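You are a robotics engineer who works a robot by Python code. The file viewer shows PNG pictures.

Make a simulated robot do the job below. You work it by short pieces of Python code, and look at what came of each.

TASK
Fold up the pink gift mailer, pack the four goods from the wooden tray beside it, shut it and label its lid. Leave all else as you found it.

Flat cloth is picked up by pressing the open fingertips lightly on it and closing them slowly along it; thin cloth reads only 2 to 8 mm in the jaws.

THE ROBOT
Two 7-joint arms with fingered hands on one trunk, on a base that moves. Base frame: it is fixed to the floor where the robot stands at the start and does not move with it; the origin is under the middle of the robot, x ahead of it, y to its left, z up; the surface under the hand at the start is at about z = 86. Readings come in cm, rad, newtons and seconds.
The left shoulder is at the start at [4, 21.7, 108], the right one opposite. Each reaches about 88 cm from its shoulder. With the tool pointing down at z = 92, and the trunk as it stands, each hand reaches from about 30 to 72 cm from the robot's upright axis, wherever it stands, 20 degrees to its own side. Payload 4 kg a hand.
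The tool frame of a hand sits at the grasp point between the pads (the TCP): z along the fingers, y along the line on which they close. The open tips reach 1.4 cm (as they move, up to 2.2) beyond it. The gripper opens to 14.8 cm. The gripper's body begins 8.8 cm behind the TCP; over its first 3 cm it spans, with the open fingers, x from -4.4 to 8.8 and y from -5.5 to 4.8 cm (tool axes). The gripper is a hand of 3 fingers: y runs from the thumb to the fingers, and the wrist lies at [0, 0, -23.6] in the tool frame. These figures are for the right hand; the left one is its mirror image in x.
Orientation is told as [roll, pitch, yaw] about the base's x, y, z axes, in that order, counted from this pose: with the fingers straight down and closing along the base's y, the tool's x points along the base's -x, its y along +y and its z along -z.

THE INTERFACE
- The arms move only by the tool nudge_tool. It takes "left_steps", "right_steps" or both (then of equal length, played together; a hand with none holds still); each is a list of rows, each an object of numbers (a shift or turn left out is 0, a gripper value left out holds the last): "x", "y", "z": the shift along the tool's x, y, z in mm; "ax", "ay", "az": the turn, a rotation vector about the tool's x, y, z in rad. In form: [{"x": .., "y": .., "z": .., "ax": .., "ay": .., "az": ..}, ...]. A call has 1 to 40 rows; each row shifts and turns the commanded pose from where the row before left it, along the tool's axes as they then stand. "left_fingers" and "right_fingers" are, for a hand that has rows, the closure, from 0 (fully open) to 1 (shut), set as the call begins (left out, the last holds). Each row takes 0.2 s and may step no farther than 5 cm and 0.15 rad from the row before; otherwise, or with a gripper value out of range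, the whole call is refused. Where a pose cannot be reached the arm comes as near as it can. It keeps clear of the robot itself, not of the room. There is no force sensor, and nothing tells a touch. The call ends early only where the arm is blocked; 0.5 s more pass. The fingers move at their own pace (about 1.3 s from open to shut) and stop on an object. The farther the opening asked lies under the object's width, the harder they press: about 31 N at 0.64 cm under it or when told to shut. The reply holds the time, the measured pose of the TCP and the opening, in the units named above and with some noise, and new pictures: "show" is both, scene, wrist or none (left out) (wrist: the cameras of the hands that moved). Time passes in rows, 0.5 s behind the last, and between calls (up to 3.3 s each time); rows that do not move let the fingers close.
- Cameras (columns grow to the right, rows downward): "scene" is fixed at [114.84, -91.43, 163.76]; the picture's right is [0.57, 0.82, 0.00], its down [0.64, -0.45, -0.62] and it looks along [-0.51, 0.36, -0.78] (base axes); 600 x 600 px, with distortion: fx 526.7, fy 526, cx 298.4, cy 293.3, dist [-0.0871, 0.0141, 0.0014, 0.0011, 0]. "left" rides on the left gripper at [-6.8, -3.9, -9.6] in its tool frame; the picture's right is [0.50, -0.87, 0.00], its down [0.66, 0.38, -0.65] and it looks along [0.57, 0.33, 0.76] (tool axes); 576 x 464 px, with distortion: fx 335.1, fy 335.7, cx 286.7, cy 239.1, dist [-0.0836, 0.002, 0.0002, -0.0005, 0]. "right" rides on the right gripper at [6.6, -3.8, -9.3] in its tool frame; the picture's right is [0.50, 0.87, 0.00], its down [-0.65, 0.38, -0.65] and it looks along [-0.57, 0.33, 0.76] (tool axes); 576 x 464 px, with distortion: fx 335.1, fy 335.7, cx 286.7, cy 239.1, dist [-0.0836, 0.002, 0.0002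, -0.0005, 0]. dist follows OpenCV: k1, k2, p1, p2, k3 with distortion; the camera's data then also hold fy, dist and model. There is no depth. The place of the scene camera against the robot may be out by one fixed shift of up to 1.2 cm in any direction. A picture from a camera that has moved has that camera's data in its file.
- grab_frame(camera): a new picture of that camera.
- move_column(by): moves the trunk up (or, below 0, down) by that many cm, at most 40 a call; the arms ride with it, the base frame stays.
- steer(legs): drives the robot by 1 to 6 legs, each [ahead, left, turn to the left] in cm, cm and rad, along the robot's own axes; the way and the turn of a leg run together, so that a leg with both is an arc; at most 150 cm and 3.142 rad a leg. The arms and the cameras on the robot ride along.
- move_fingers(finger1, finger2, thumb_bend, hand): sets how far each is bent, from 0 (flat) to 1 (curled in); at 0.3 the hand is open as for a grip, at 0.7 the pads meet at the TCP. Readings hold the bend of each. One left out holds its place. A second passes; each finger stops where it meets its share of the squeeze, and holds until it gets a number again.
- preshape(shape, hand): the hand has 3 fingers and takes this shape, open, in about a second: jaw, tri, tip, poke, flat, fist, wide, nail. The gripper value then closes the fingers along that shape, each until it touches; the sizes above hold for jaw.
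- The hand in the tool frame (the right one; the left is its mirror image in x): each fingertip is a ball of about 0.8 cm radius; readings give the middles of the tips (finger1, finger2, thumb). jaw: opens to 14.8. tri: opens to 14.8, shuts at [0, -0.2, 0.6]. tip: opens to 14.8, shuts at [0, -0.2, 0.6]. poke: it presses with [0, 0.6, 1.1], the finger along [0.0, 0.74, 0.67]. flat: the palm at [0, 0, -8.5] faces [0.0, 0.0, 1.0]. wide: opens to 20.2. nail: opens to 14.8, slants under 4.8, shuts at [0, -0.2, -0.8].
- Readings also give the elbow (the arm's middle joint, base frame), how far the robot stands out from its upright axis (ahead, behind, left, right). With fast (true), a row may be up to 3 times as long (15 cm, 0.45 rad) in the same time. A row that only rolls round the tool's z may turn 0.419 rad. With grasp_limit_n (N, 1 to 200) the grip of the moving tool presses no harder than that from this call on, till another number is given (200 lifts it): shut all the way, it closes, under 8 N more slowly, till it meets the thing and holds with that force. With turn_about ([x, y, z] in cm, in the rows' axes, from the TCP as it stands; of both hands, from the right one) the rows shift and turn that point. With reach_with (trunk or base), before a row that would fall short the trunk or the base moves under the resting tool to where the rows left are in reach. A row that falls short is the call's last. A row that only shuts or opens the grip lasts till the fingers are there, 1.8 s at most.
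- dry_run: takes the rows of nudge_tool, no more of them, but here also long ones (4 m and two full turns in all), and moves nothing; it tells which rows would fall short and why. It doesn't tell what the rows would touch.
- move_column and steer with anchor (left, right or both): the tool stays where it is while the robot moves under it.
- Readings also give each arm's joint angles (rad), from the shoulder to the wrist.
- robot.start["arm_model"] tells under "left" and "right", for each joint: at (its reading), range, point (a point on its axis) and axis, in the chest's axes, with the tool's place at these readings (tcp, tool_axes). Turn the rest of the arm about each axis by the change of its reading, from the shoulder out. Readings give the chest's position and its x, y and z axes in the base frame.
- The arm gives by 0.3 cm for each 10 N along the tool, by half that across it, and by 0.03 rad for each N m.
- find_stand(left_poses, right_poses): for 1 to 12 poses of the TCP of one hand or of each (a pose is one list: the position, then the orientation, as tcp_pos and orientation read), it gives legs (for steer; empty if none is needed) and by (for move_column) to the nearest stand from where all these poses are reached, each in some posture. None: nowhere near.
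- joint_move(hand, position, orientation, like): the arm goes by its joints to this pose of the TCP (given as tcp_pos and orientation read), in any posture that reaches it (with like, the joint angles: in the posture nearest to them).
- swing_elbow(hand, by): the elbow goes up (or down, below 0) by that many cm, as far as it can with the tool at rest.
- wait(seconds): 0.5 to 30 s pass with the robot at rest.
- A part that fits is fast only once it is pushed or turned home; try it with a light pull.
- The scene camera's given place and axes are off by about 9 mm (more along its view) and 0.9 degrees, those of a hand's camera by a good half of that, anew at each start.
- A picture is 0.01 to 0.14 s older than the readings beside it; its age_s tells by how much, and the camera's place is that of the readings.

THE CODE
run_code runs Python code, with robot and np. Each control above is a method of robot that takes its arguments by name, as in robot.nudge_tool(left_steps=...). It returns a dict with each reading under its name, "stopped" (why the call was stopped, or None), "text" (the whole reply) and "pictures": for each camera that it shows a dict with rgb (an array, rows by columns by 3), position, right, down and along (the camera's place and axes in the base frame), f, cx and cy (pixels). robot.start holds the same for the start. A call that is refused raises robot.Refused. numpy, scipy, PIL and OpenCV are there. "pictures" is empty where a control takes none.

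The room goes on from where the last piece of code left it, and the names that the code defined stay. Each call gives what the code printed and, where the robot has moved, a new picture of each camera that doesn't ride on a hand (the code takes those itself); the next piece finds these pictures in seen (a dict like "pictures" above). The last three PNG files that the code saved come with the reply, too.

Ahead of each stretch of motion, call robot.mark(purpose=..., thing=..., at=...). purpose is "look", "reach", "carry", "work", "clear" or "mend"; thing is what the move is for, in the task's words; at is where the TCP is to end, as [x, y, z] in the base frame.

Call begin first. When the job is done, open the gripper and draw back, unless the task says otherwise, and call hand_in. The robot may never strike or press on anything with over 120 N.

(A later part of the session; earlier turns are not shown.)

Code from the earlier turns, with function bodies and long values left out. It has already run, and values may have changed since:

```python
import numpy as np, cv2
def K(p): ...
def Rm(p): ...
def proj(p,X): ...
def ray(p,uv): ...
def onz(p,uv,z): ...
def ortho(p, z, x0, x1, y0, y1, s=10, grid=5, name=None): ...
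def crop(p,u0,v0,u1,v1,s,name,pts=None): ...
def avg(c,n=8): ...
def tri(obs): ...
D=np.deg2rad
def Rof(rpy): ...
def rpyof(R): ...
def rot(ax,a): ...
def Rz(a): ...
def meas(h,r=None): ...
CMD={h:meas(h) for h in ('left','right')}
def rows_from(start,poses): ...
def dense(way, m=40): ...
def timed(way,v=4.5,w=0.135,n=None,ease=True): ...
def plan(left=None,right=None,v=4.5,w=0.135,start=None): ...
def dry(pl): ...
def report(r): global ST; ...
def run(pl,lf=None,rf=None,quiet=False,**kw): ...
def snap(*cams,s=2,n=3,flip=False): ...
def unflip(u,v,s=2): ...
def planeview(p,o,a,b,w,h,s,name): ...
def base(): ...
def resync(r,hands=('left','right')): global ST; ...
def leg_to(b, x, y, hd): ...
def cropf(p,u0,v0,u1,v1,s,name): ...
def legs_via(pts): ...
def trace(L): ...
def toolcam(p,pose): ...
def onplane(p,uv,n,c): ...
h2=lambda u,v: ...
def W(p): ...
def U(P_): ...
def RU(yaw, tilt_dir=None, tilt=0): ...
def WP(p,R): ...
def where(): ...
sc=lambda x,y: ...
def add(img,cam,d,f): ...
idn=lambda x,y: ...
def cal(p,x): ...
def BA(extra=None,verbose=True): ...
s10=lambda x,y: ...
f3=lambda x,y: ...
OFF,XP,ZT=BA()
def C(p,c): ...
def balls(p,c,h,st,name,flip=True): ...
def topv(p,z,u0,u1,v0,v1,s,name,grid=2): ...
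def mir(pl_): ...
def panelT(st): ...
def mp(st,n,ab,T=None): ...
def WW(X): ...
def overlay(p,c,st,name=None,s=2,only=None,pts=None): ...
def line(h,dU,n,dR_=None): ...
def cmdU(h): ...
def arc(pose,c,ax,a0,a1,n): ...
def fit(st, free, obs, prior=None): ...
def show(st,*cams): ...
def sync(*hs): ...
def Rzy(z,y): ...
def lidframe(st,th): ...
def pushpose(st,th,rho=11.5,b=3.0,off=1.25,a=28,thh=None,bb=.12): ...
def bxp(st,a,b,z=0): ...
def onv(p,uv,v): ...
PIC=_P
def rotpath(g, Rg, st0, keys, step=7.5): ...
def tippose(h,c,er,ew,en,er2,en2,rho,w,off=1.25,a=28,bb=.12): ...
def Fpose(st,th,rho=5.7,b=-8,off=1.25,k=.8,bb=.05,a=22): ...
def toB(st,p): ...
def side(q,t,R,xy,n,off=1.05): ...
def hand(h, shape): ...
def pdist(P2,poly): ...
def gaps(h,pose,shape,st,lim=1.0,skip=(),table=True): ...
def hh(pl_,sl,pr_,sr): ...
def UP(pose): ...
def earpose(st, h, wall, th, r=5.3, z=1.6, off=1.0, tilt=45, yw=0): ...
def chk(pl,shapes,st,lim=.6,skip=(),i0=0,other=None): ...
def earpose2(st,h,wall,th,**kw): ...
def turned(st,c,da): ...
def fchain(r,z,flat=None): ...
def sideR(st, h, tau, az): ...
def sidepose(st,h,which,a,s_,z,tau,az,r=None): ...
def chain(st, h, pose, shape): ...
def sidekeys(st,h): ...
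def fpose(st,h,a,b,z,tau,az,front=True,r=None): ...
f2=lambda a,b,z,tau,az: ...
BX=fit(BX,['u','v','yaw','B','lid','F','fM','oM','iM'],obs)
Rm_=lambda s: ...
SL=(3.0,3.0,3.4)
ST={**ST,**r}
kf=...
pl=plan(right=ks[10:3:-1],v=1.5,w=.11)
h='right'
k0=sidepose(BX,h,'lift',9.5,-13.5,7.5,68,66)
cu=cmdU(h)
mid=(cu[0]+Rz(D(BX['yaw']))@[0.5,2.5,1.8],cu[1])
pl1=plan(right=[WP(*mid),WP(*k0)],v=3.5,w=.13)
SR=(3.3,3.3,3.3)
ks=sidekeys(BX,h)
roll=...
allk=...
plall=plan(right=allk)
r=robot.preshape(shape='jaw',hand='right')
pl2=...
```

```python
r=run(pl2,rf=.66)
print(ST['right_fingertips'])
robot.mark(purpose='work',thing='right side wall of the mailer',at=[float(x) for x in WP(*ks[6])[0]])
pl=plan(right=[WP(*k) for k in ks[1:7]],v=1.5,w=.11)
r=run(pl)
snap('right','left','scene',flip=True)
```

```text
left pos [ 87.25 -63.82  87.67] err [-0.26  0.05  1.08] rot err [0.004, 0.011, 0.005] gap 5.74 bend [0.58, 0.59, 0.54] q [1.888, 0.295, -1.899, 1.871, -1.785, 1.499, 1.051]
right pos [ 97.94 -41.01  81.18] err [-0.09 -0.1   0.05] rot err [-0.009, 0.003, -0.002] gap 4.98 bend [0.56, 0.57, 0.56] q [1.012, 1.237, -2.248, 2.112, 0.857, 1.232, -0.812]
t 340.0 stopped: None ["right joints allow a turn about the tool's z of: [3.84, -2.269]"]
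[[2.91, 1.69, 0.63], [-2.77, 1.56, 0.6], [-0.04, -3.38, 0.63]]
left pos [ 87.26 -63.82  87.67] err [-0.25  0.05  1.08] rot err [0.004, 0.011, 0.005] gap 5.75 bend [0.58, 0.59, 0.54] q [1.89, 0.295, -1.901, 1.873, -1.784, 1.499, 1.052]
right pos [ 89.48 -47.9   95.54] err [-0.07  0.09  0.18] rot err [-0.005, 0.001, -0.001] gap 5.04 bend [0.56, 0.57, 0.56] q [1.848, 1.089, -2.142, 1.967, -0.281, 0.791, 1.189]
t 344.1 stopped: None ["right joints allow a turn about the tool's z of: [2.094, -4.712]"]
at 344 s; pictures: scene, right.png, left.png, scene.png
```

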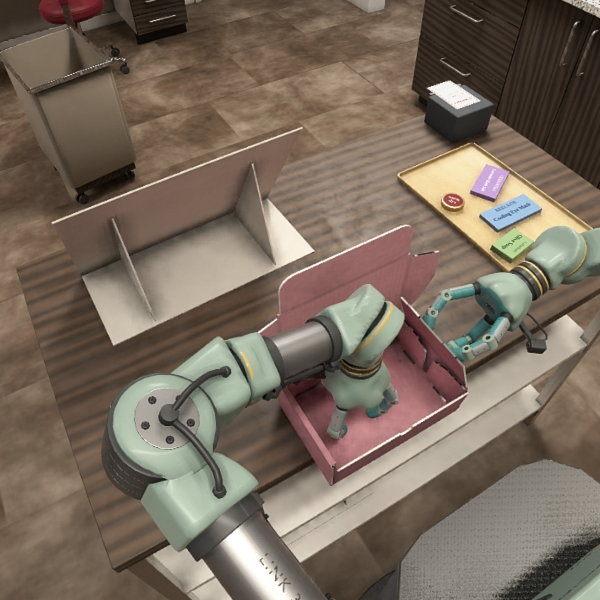

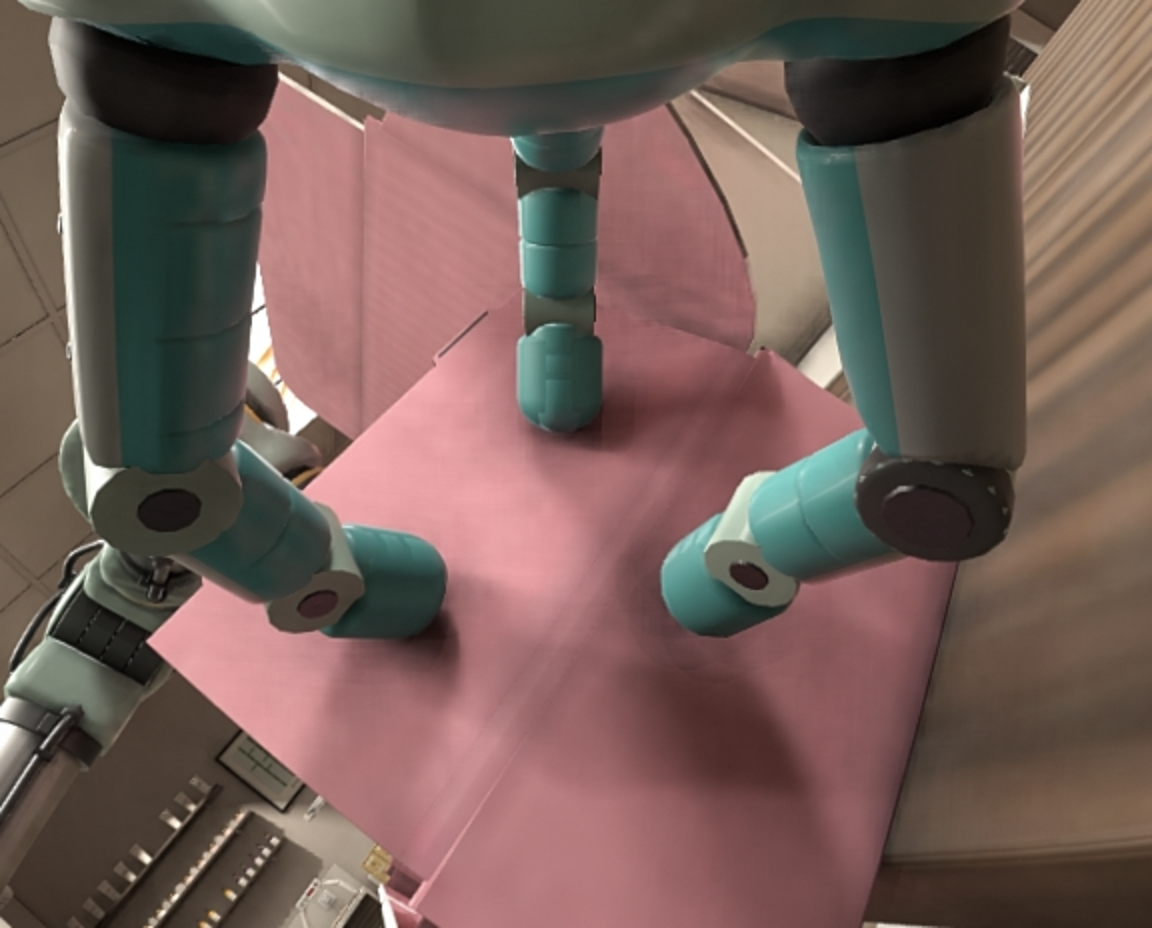

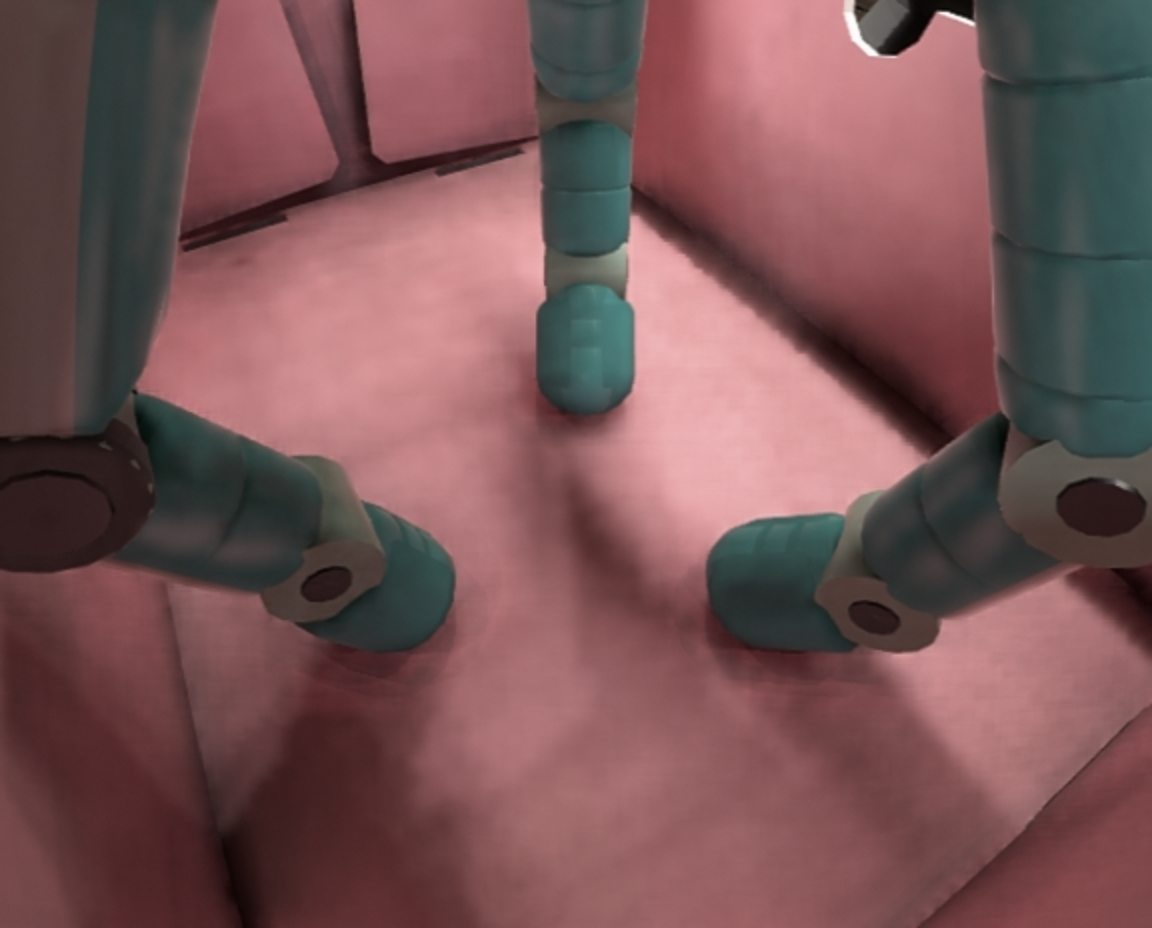

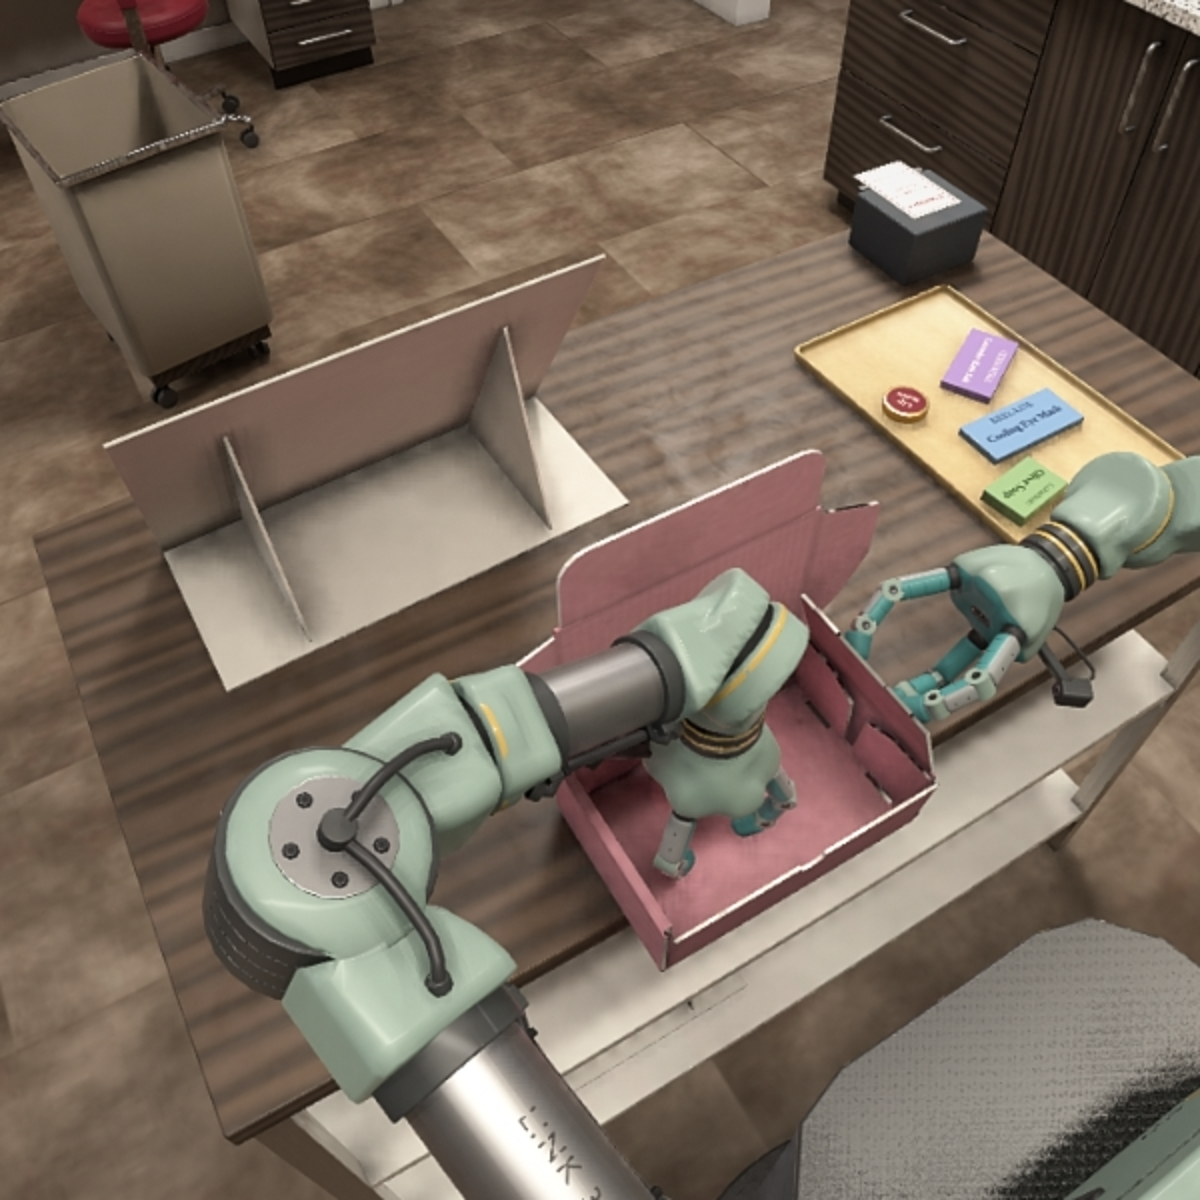

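```python
pl=plan(right=[WP(*k) for k in roll[:3]],v=1.2,w=.1)
r=run(pl)
snap('right','left','scene',flip=True)
```

```text
left pos [ 87.25 -63.83  87.67] err [-0.26  0.04  1.08] rot err [0.001, 0.013, 0.002] gap 5.75 bend [0.58, 0.59, 0.54] q [1.89, 0.293, -1.899, 1.871, -1.784, 1.499, 1.052]
right pos [ 89.23 -50.26  95.02] err [-0.11 -0.09  0.33] rot err [-0.008, 0.006, 0.001] gap 5.01 bend [0.56, 0.56, 0.56] q [2.241, 0.75, -2.29, 2.054, -1.014, 0.806, 2.162]
t 346.8 stopped: None ["right joints allow a turn about the tool's z of: [1.047, -5.236]"]
at 347 s; pictures: scene, right.png, left.png, scene.png
```

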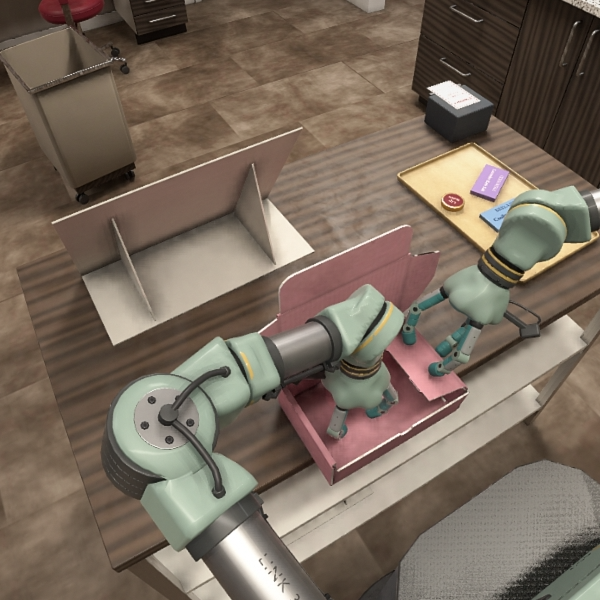

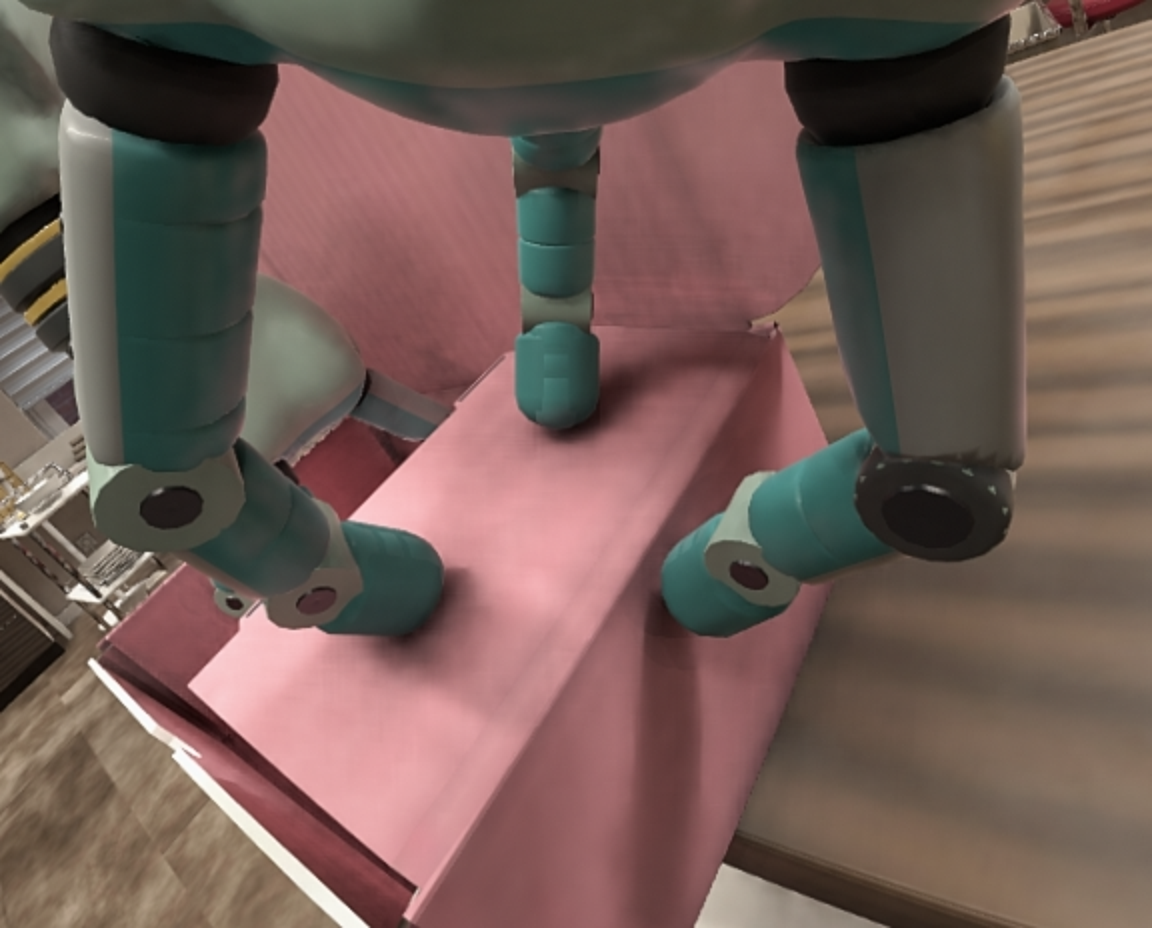

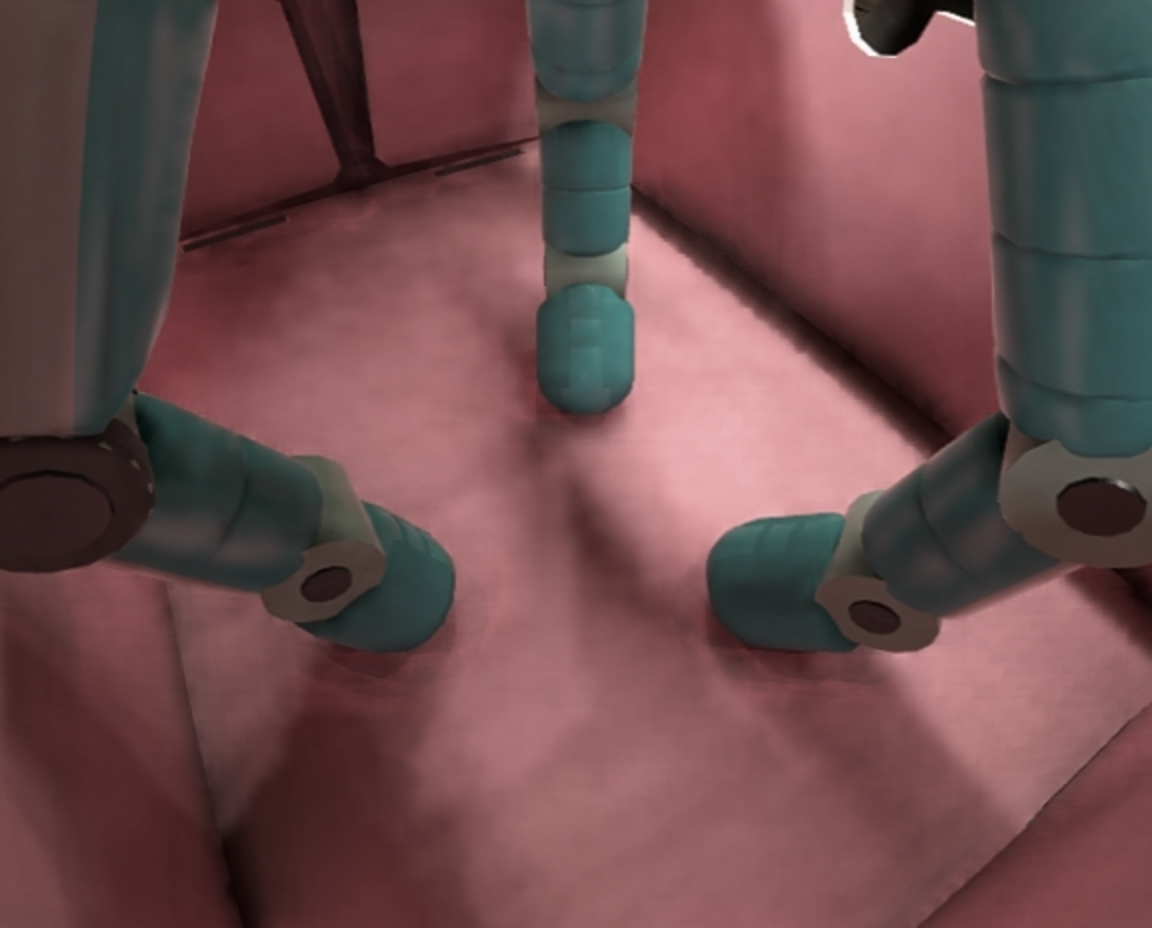

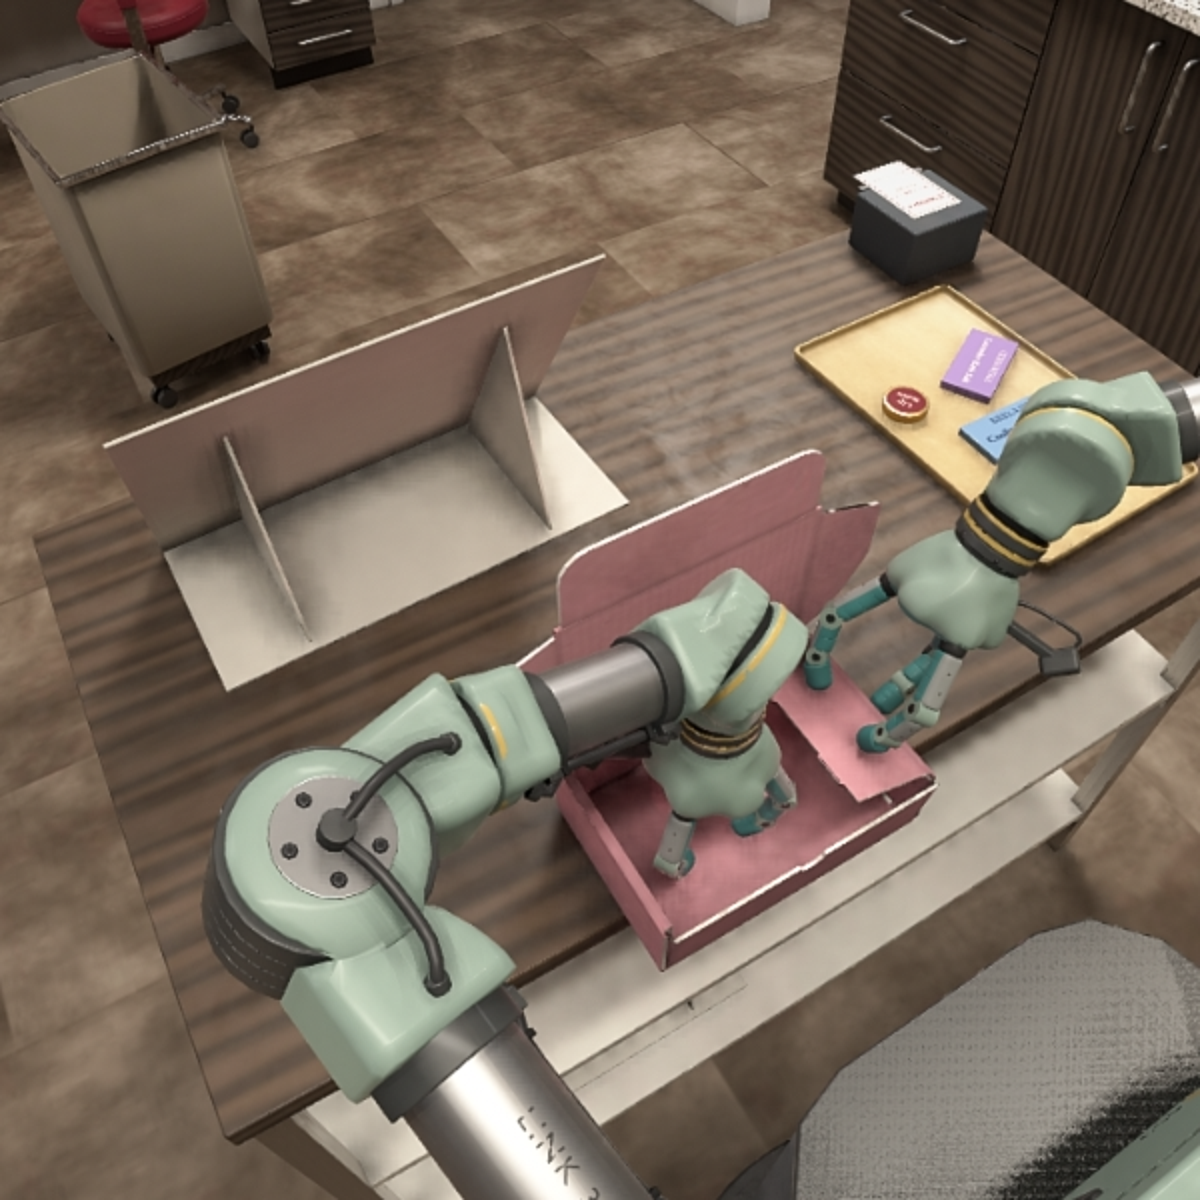

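```python
def errz(h): return (meas(h)[0]-CMD[h][0])
r=run(plan(right=[WP(*roll[3])],v=1.0,w=.1))
if errz('right')[2]<.55:
    r=run(plan(right=[WP(*roll[4]),WP(*sidepose(BX,h,'th',.6,-1.1,5.0,0,90))],v=.8,w=.1))
    if errz('right')[2]<.6:
        r=run(plan(right=[WP(*roll[5])],v=.7,w=.1))
snap('right','left','scene',flip=True)
```

```text
left pos [ 87.26 -63.83  87.67] err [-0.25  0.04  1.08] rot err [0.001, 0.013, 0.002] gap 5.75 bend [0.58, 0.59, 0.54] q [1.892, 0.293, -1.899, 1.871, -1.782, 1.501, 1.051]
right pos [ 89.28 -50.84  94.21] err [-0.01 -0.14  0.38] rot err [-0.01, 0.005, 0.001] gap 5.03 bend [0.57, 0.57, 0.56] q [2.265, 0.574, -2.25, 2.032, -1.237, 0.991, 2.381]
t 348.4 stopped: None ["right joints allow a turn about the tool's z of: [0.873, -5.411]"]
left pos [ 87.25 -63.84  87.67] err [-0.26  0.03  1.08] rot err [0.003, 0.013, -0.0] gap 5.77 bend [0.58, 0.59, 0.54] q [1.89, 0.293, -1.899, 1.873, -1.784, 1.499, 1.052]
right pos [ 89.29 -51.25  92.06] err [ 0.03 -0.23  0.32] rot err [-0.011, 0.001, 0.004] gap 5.04 bend [0.56, 0.56, 0.56] q [2.264, 0.346, -2.274, 1.977, -1.361, 1.157, 2.492]
t 349.9 stopped: None ["right joints allow a turn about the tool's z of: [0.698, -5.411]"]
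left pos [ 87.25 -63.84  87.67] err [-0.26  0.03  1.08] rot err [0.003, 0.013, -0.0] gap 5.77 bend [0.58, 0.59, 0.54] q [1.89, 0.293, -1.899, 1.873, -1.784, 1.499, 1.052]
right pos [ 89.26 -51.09  89.94] err [-0.   -0.07  0.1 ] rot err [-0.01, -0.004, 0.001] gap 5.03 bend [0.57, 0.56, 0.56] q [2.227, 0.339, -2.292, 1.99, -1.396, 1.115, 2.538]
t 351.3 stopped: None ["right joints allow a turn about the tool's z of: [0.524, -5.411]"]
at 351 s; pictures: scene, right.png, left.png, scene.png
```

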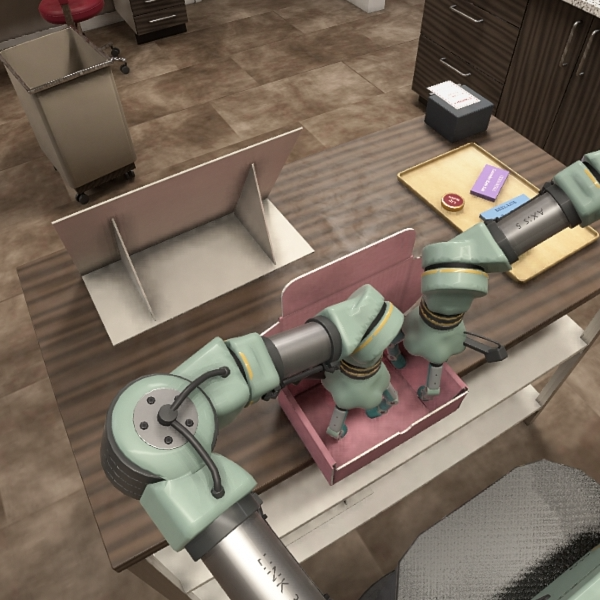

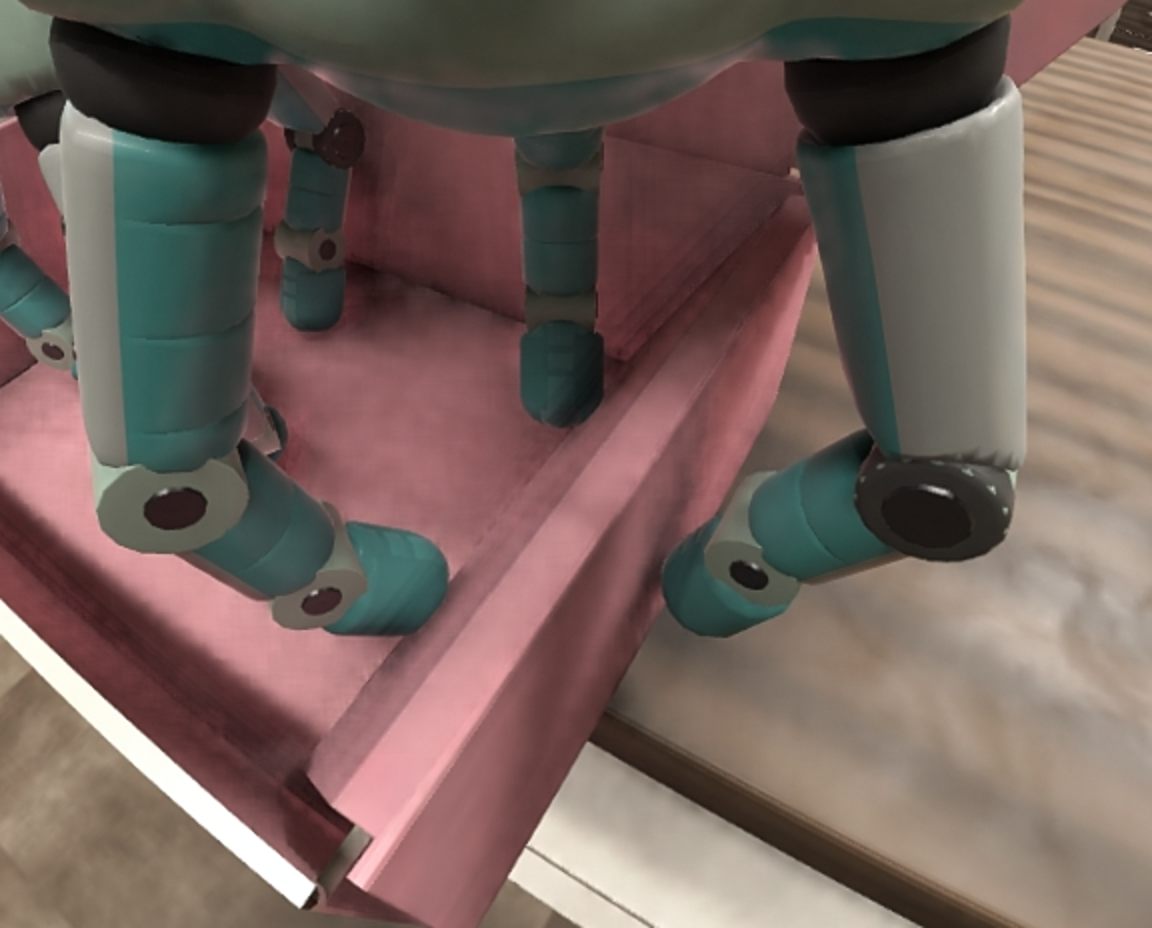

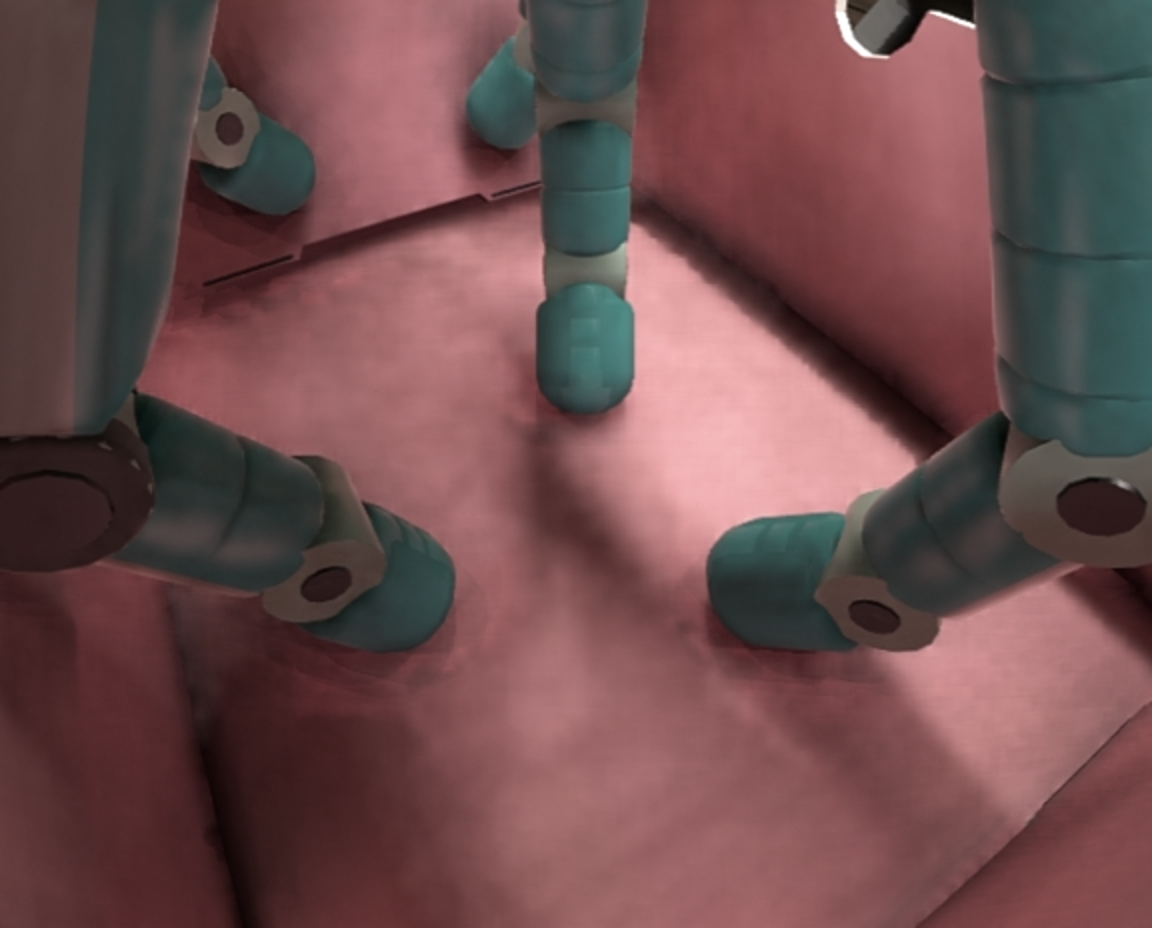

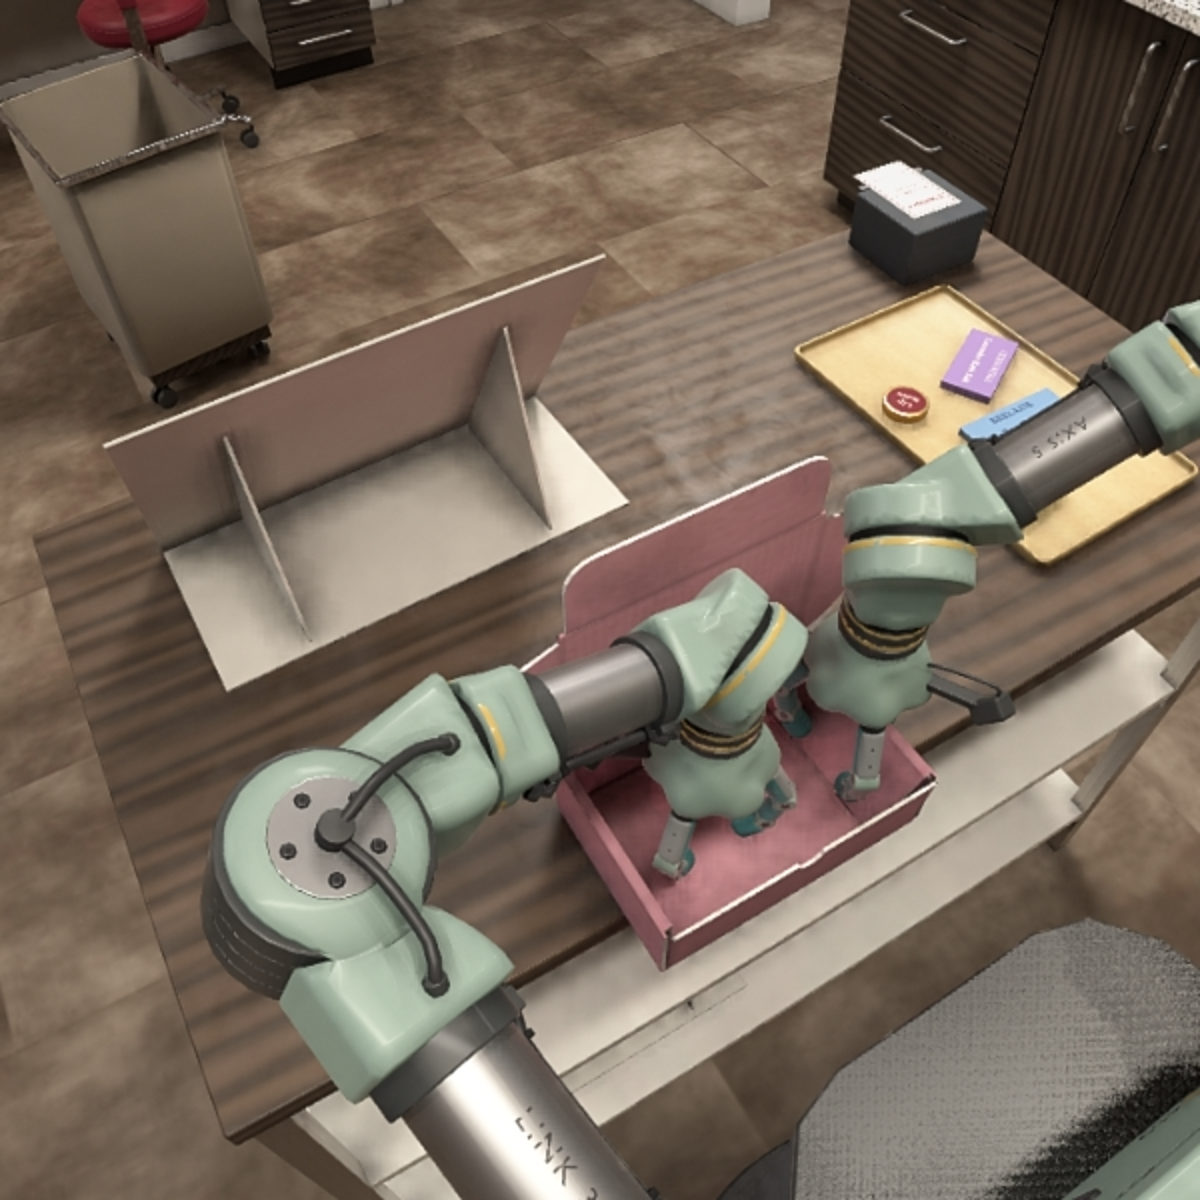

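```python
p0,R0=cmdU('right'); print(toB(BX,p0))
def rp(s,z,tau,a=.6): return WP(bxp(BX,a,11.85-s,z),sideR(BX,'right',tau,90))
rows=[rp(2.2-1.45*f,3.7+.5*f,8*f) for f in (0.15,0.35,0.55,0.75,0.9,1,1,1)]
pL,RL=CMD['left']; lrows=[(pL+np.array([0,0,-.33*min(1,(i+1)/1)]),RL) for i in range(len(rows))]
r=run({'left':lrows,'right':rows},rf=1.0)
print(ST['right_fingertips'])
snap('right','left','scene',flip=True)
```

```text
[[0.6  9.65 3.7 ]]
left pos [ 87.22 -63.82  87.65] err [-0.29  0.05  1.39] rot err [0.006, 0.01, 0.002] gap 5.79 bend [0.58, 0.58, 0.54] q [1.888, 0.29, -1.899, 1.868, -1.784, 1.497, 1.051]
right pos [ 89.46 -50.06  90.59] err [ 0.06 -0.48  0.25] rot err [-0.007, 0.004, 0.004] gap 2.34 bend [0.64, 0.64, 0.58] q [2.217, 0.485, -2.276, 2.033, -1.389, 1.049, 2.491]
t 353.5 stopped: None ["left joints allow a turn about the tool's z of: [4.014, -2.618]", "right joints allow a turn about the tool's z of: [0.698, -5.411]"]
[[1.3, 1.22, 0.86], [-1.21, 1.13, 0.99], [-0.01, -3.23, 0.63]]
at 355 s; pictures: scene, right.png, left.png, scene.png
```

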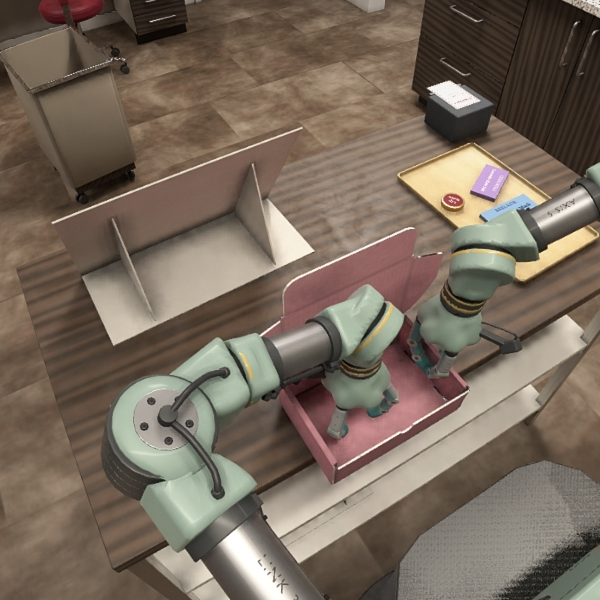

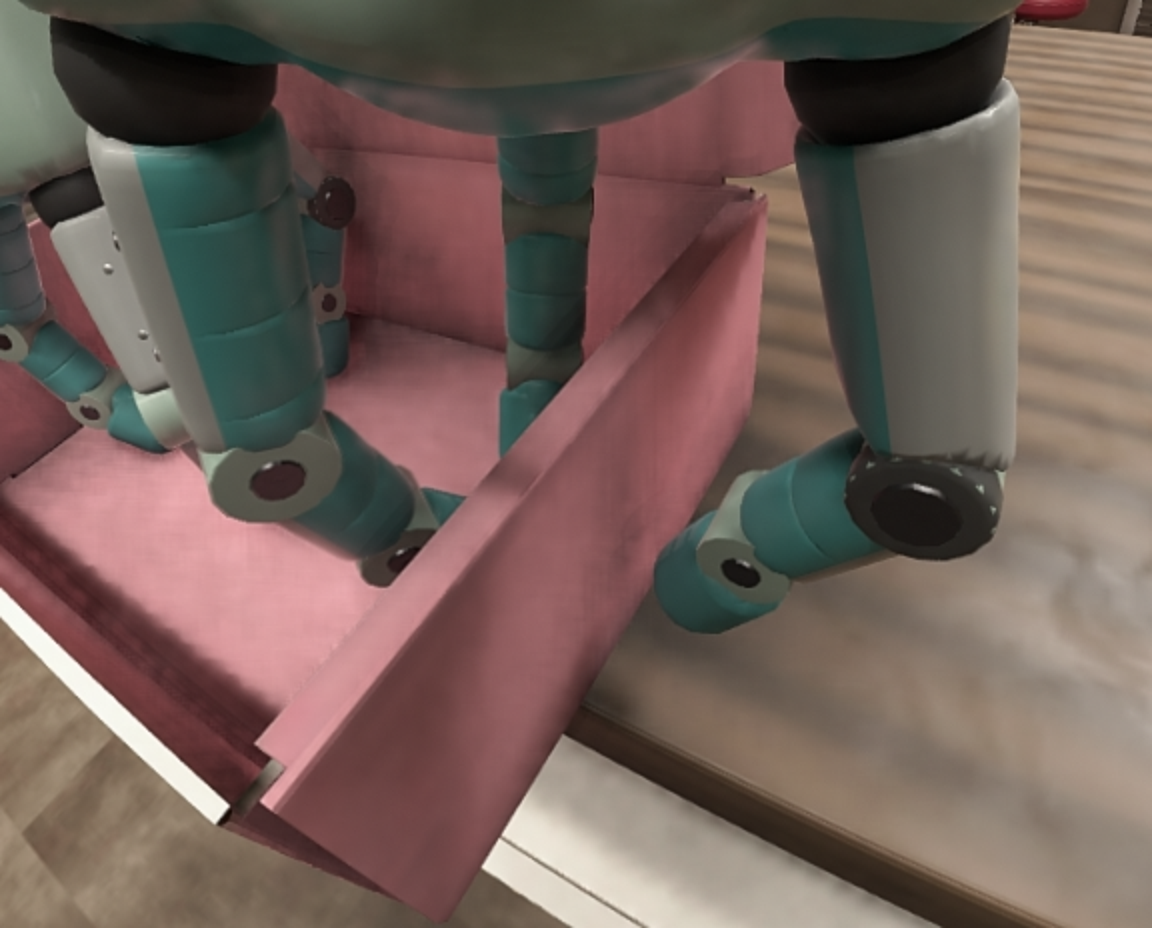

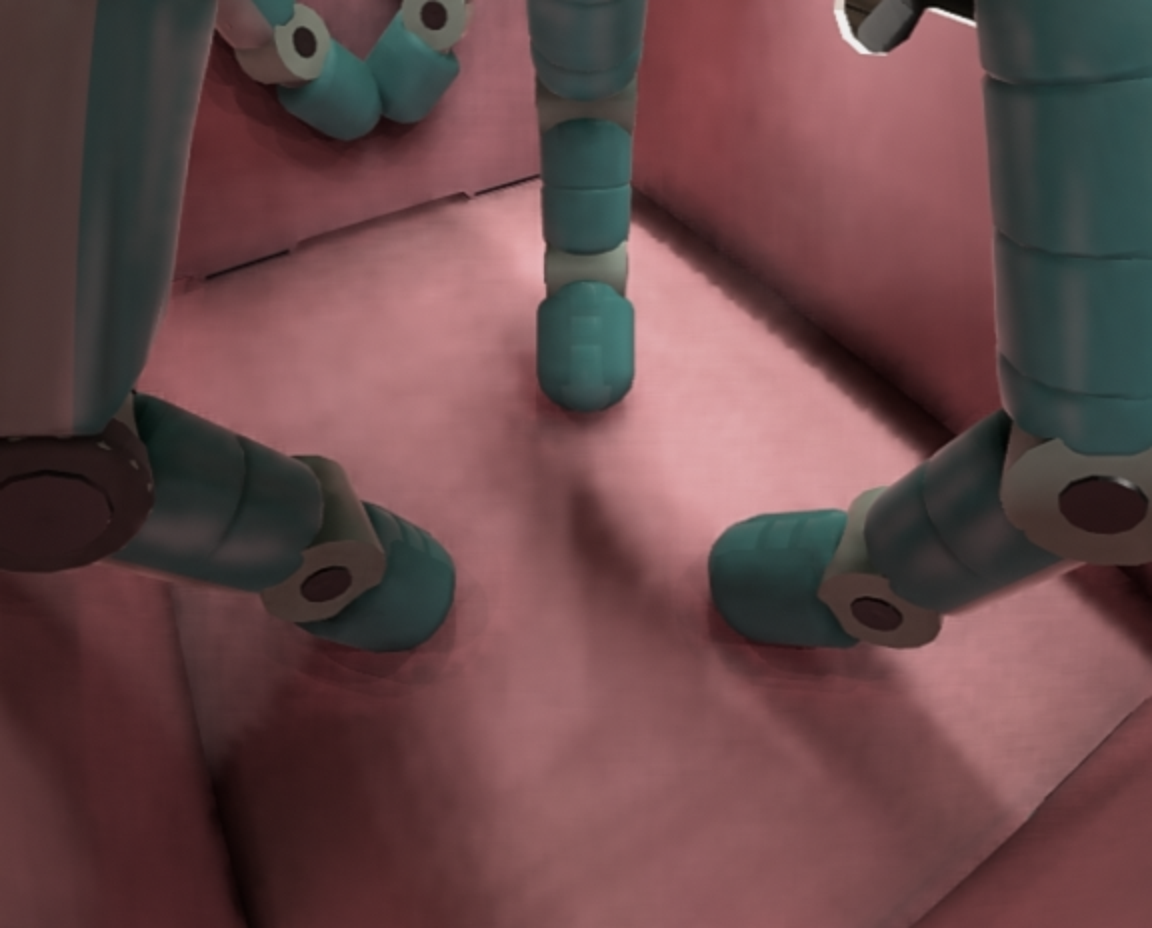

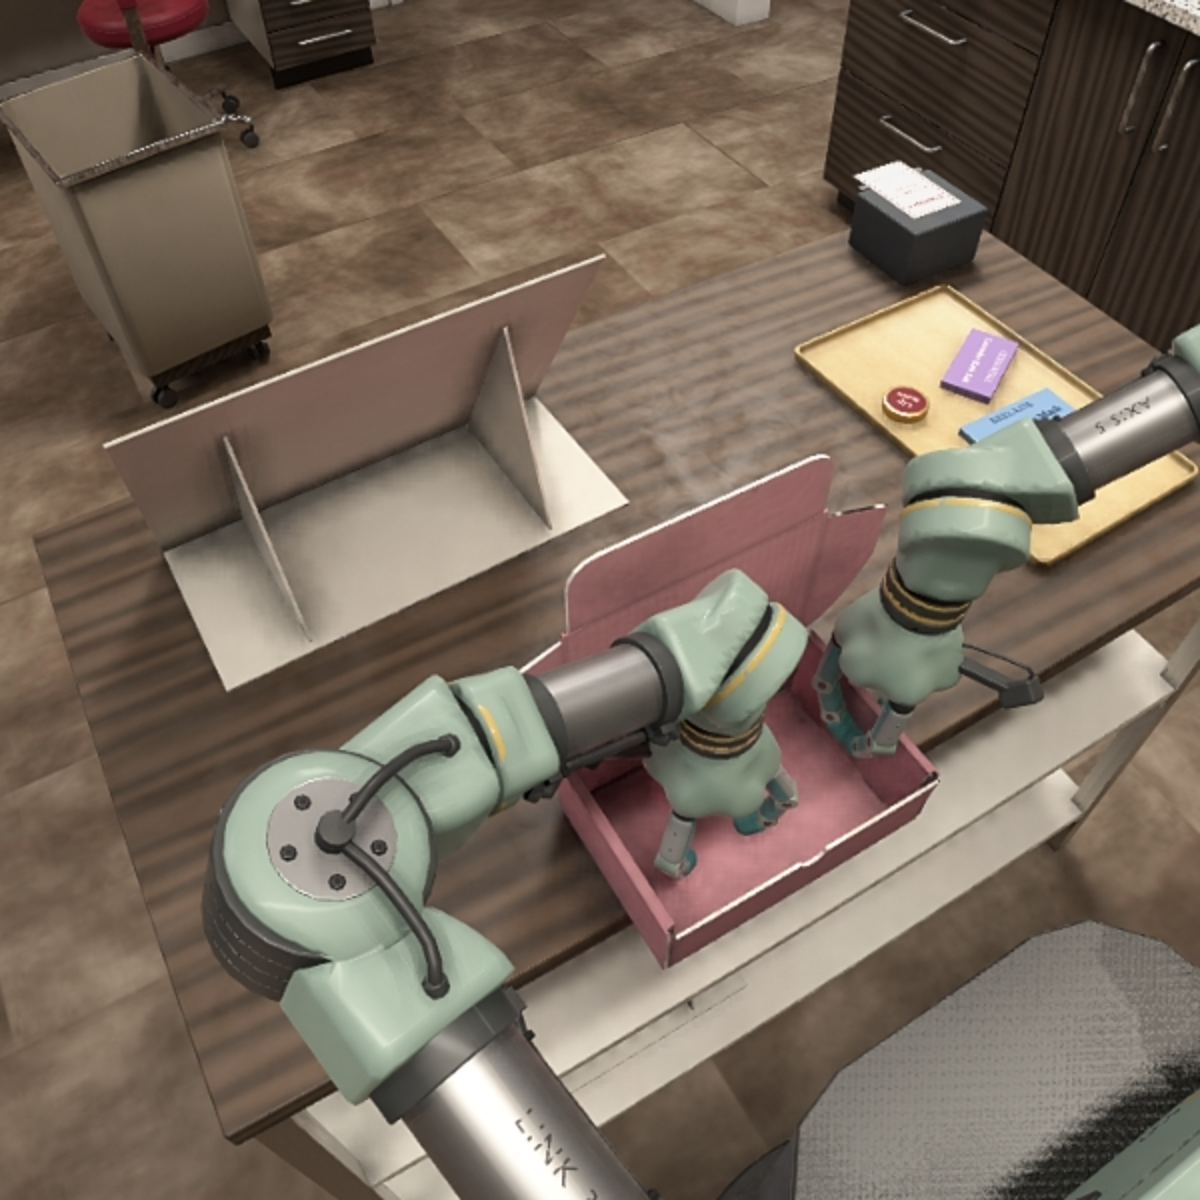

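```python
r=robot.grab_frame(camera='left'); print({k:v for k,v in r.items() if k not in('pictures','text')})
cropf(PIC['left'],140,100,620,340,2.5,'a.png')
cl=C(PIC['left'],'left')
for xy in [(205,278),(290,252),(475,193),(537,177),(300,246),(462,194)]:
    print(xy,toB(BX,U(onz(cl,unflip(*xy),ZT+.18)[0])).round(2))
show(BX,'left','right')
```

```text
{'stopped': None, 'taken': ''}
(205, 278) [[-5.26  9.38  0.18]]
(290, 252) [[-2.85  9.3   0.18]]
(475, 193) [[3.03 9.43 0.18]]
(537, 177) [[5.16 9.31 0.18]]
(300, 246) [[-2.52  9.45  0.18]]
(462, 194) [[2.66 9.6  0.18]]
at 355 s; pictures: a.png, left.png, right.png
```

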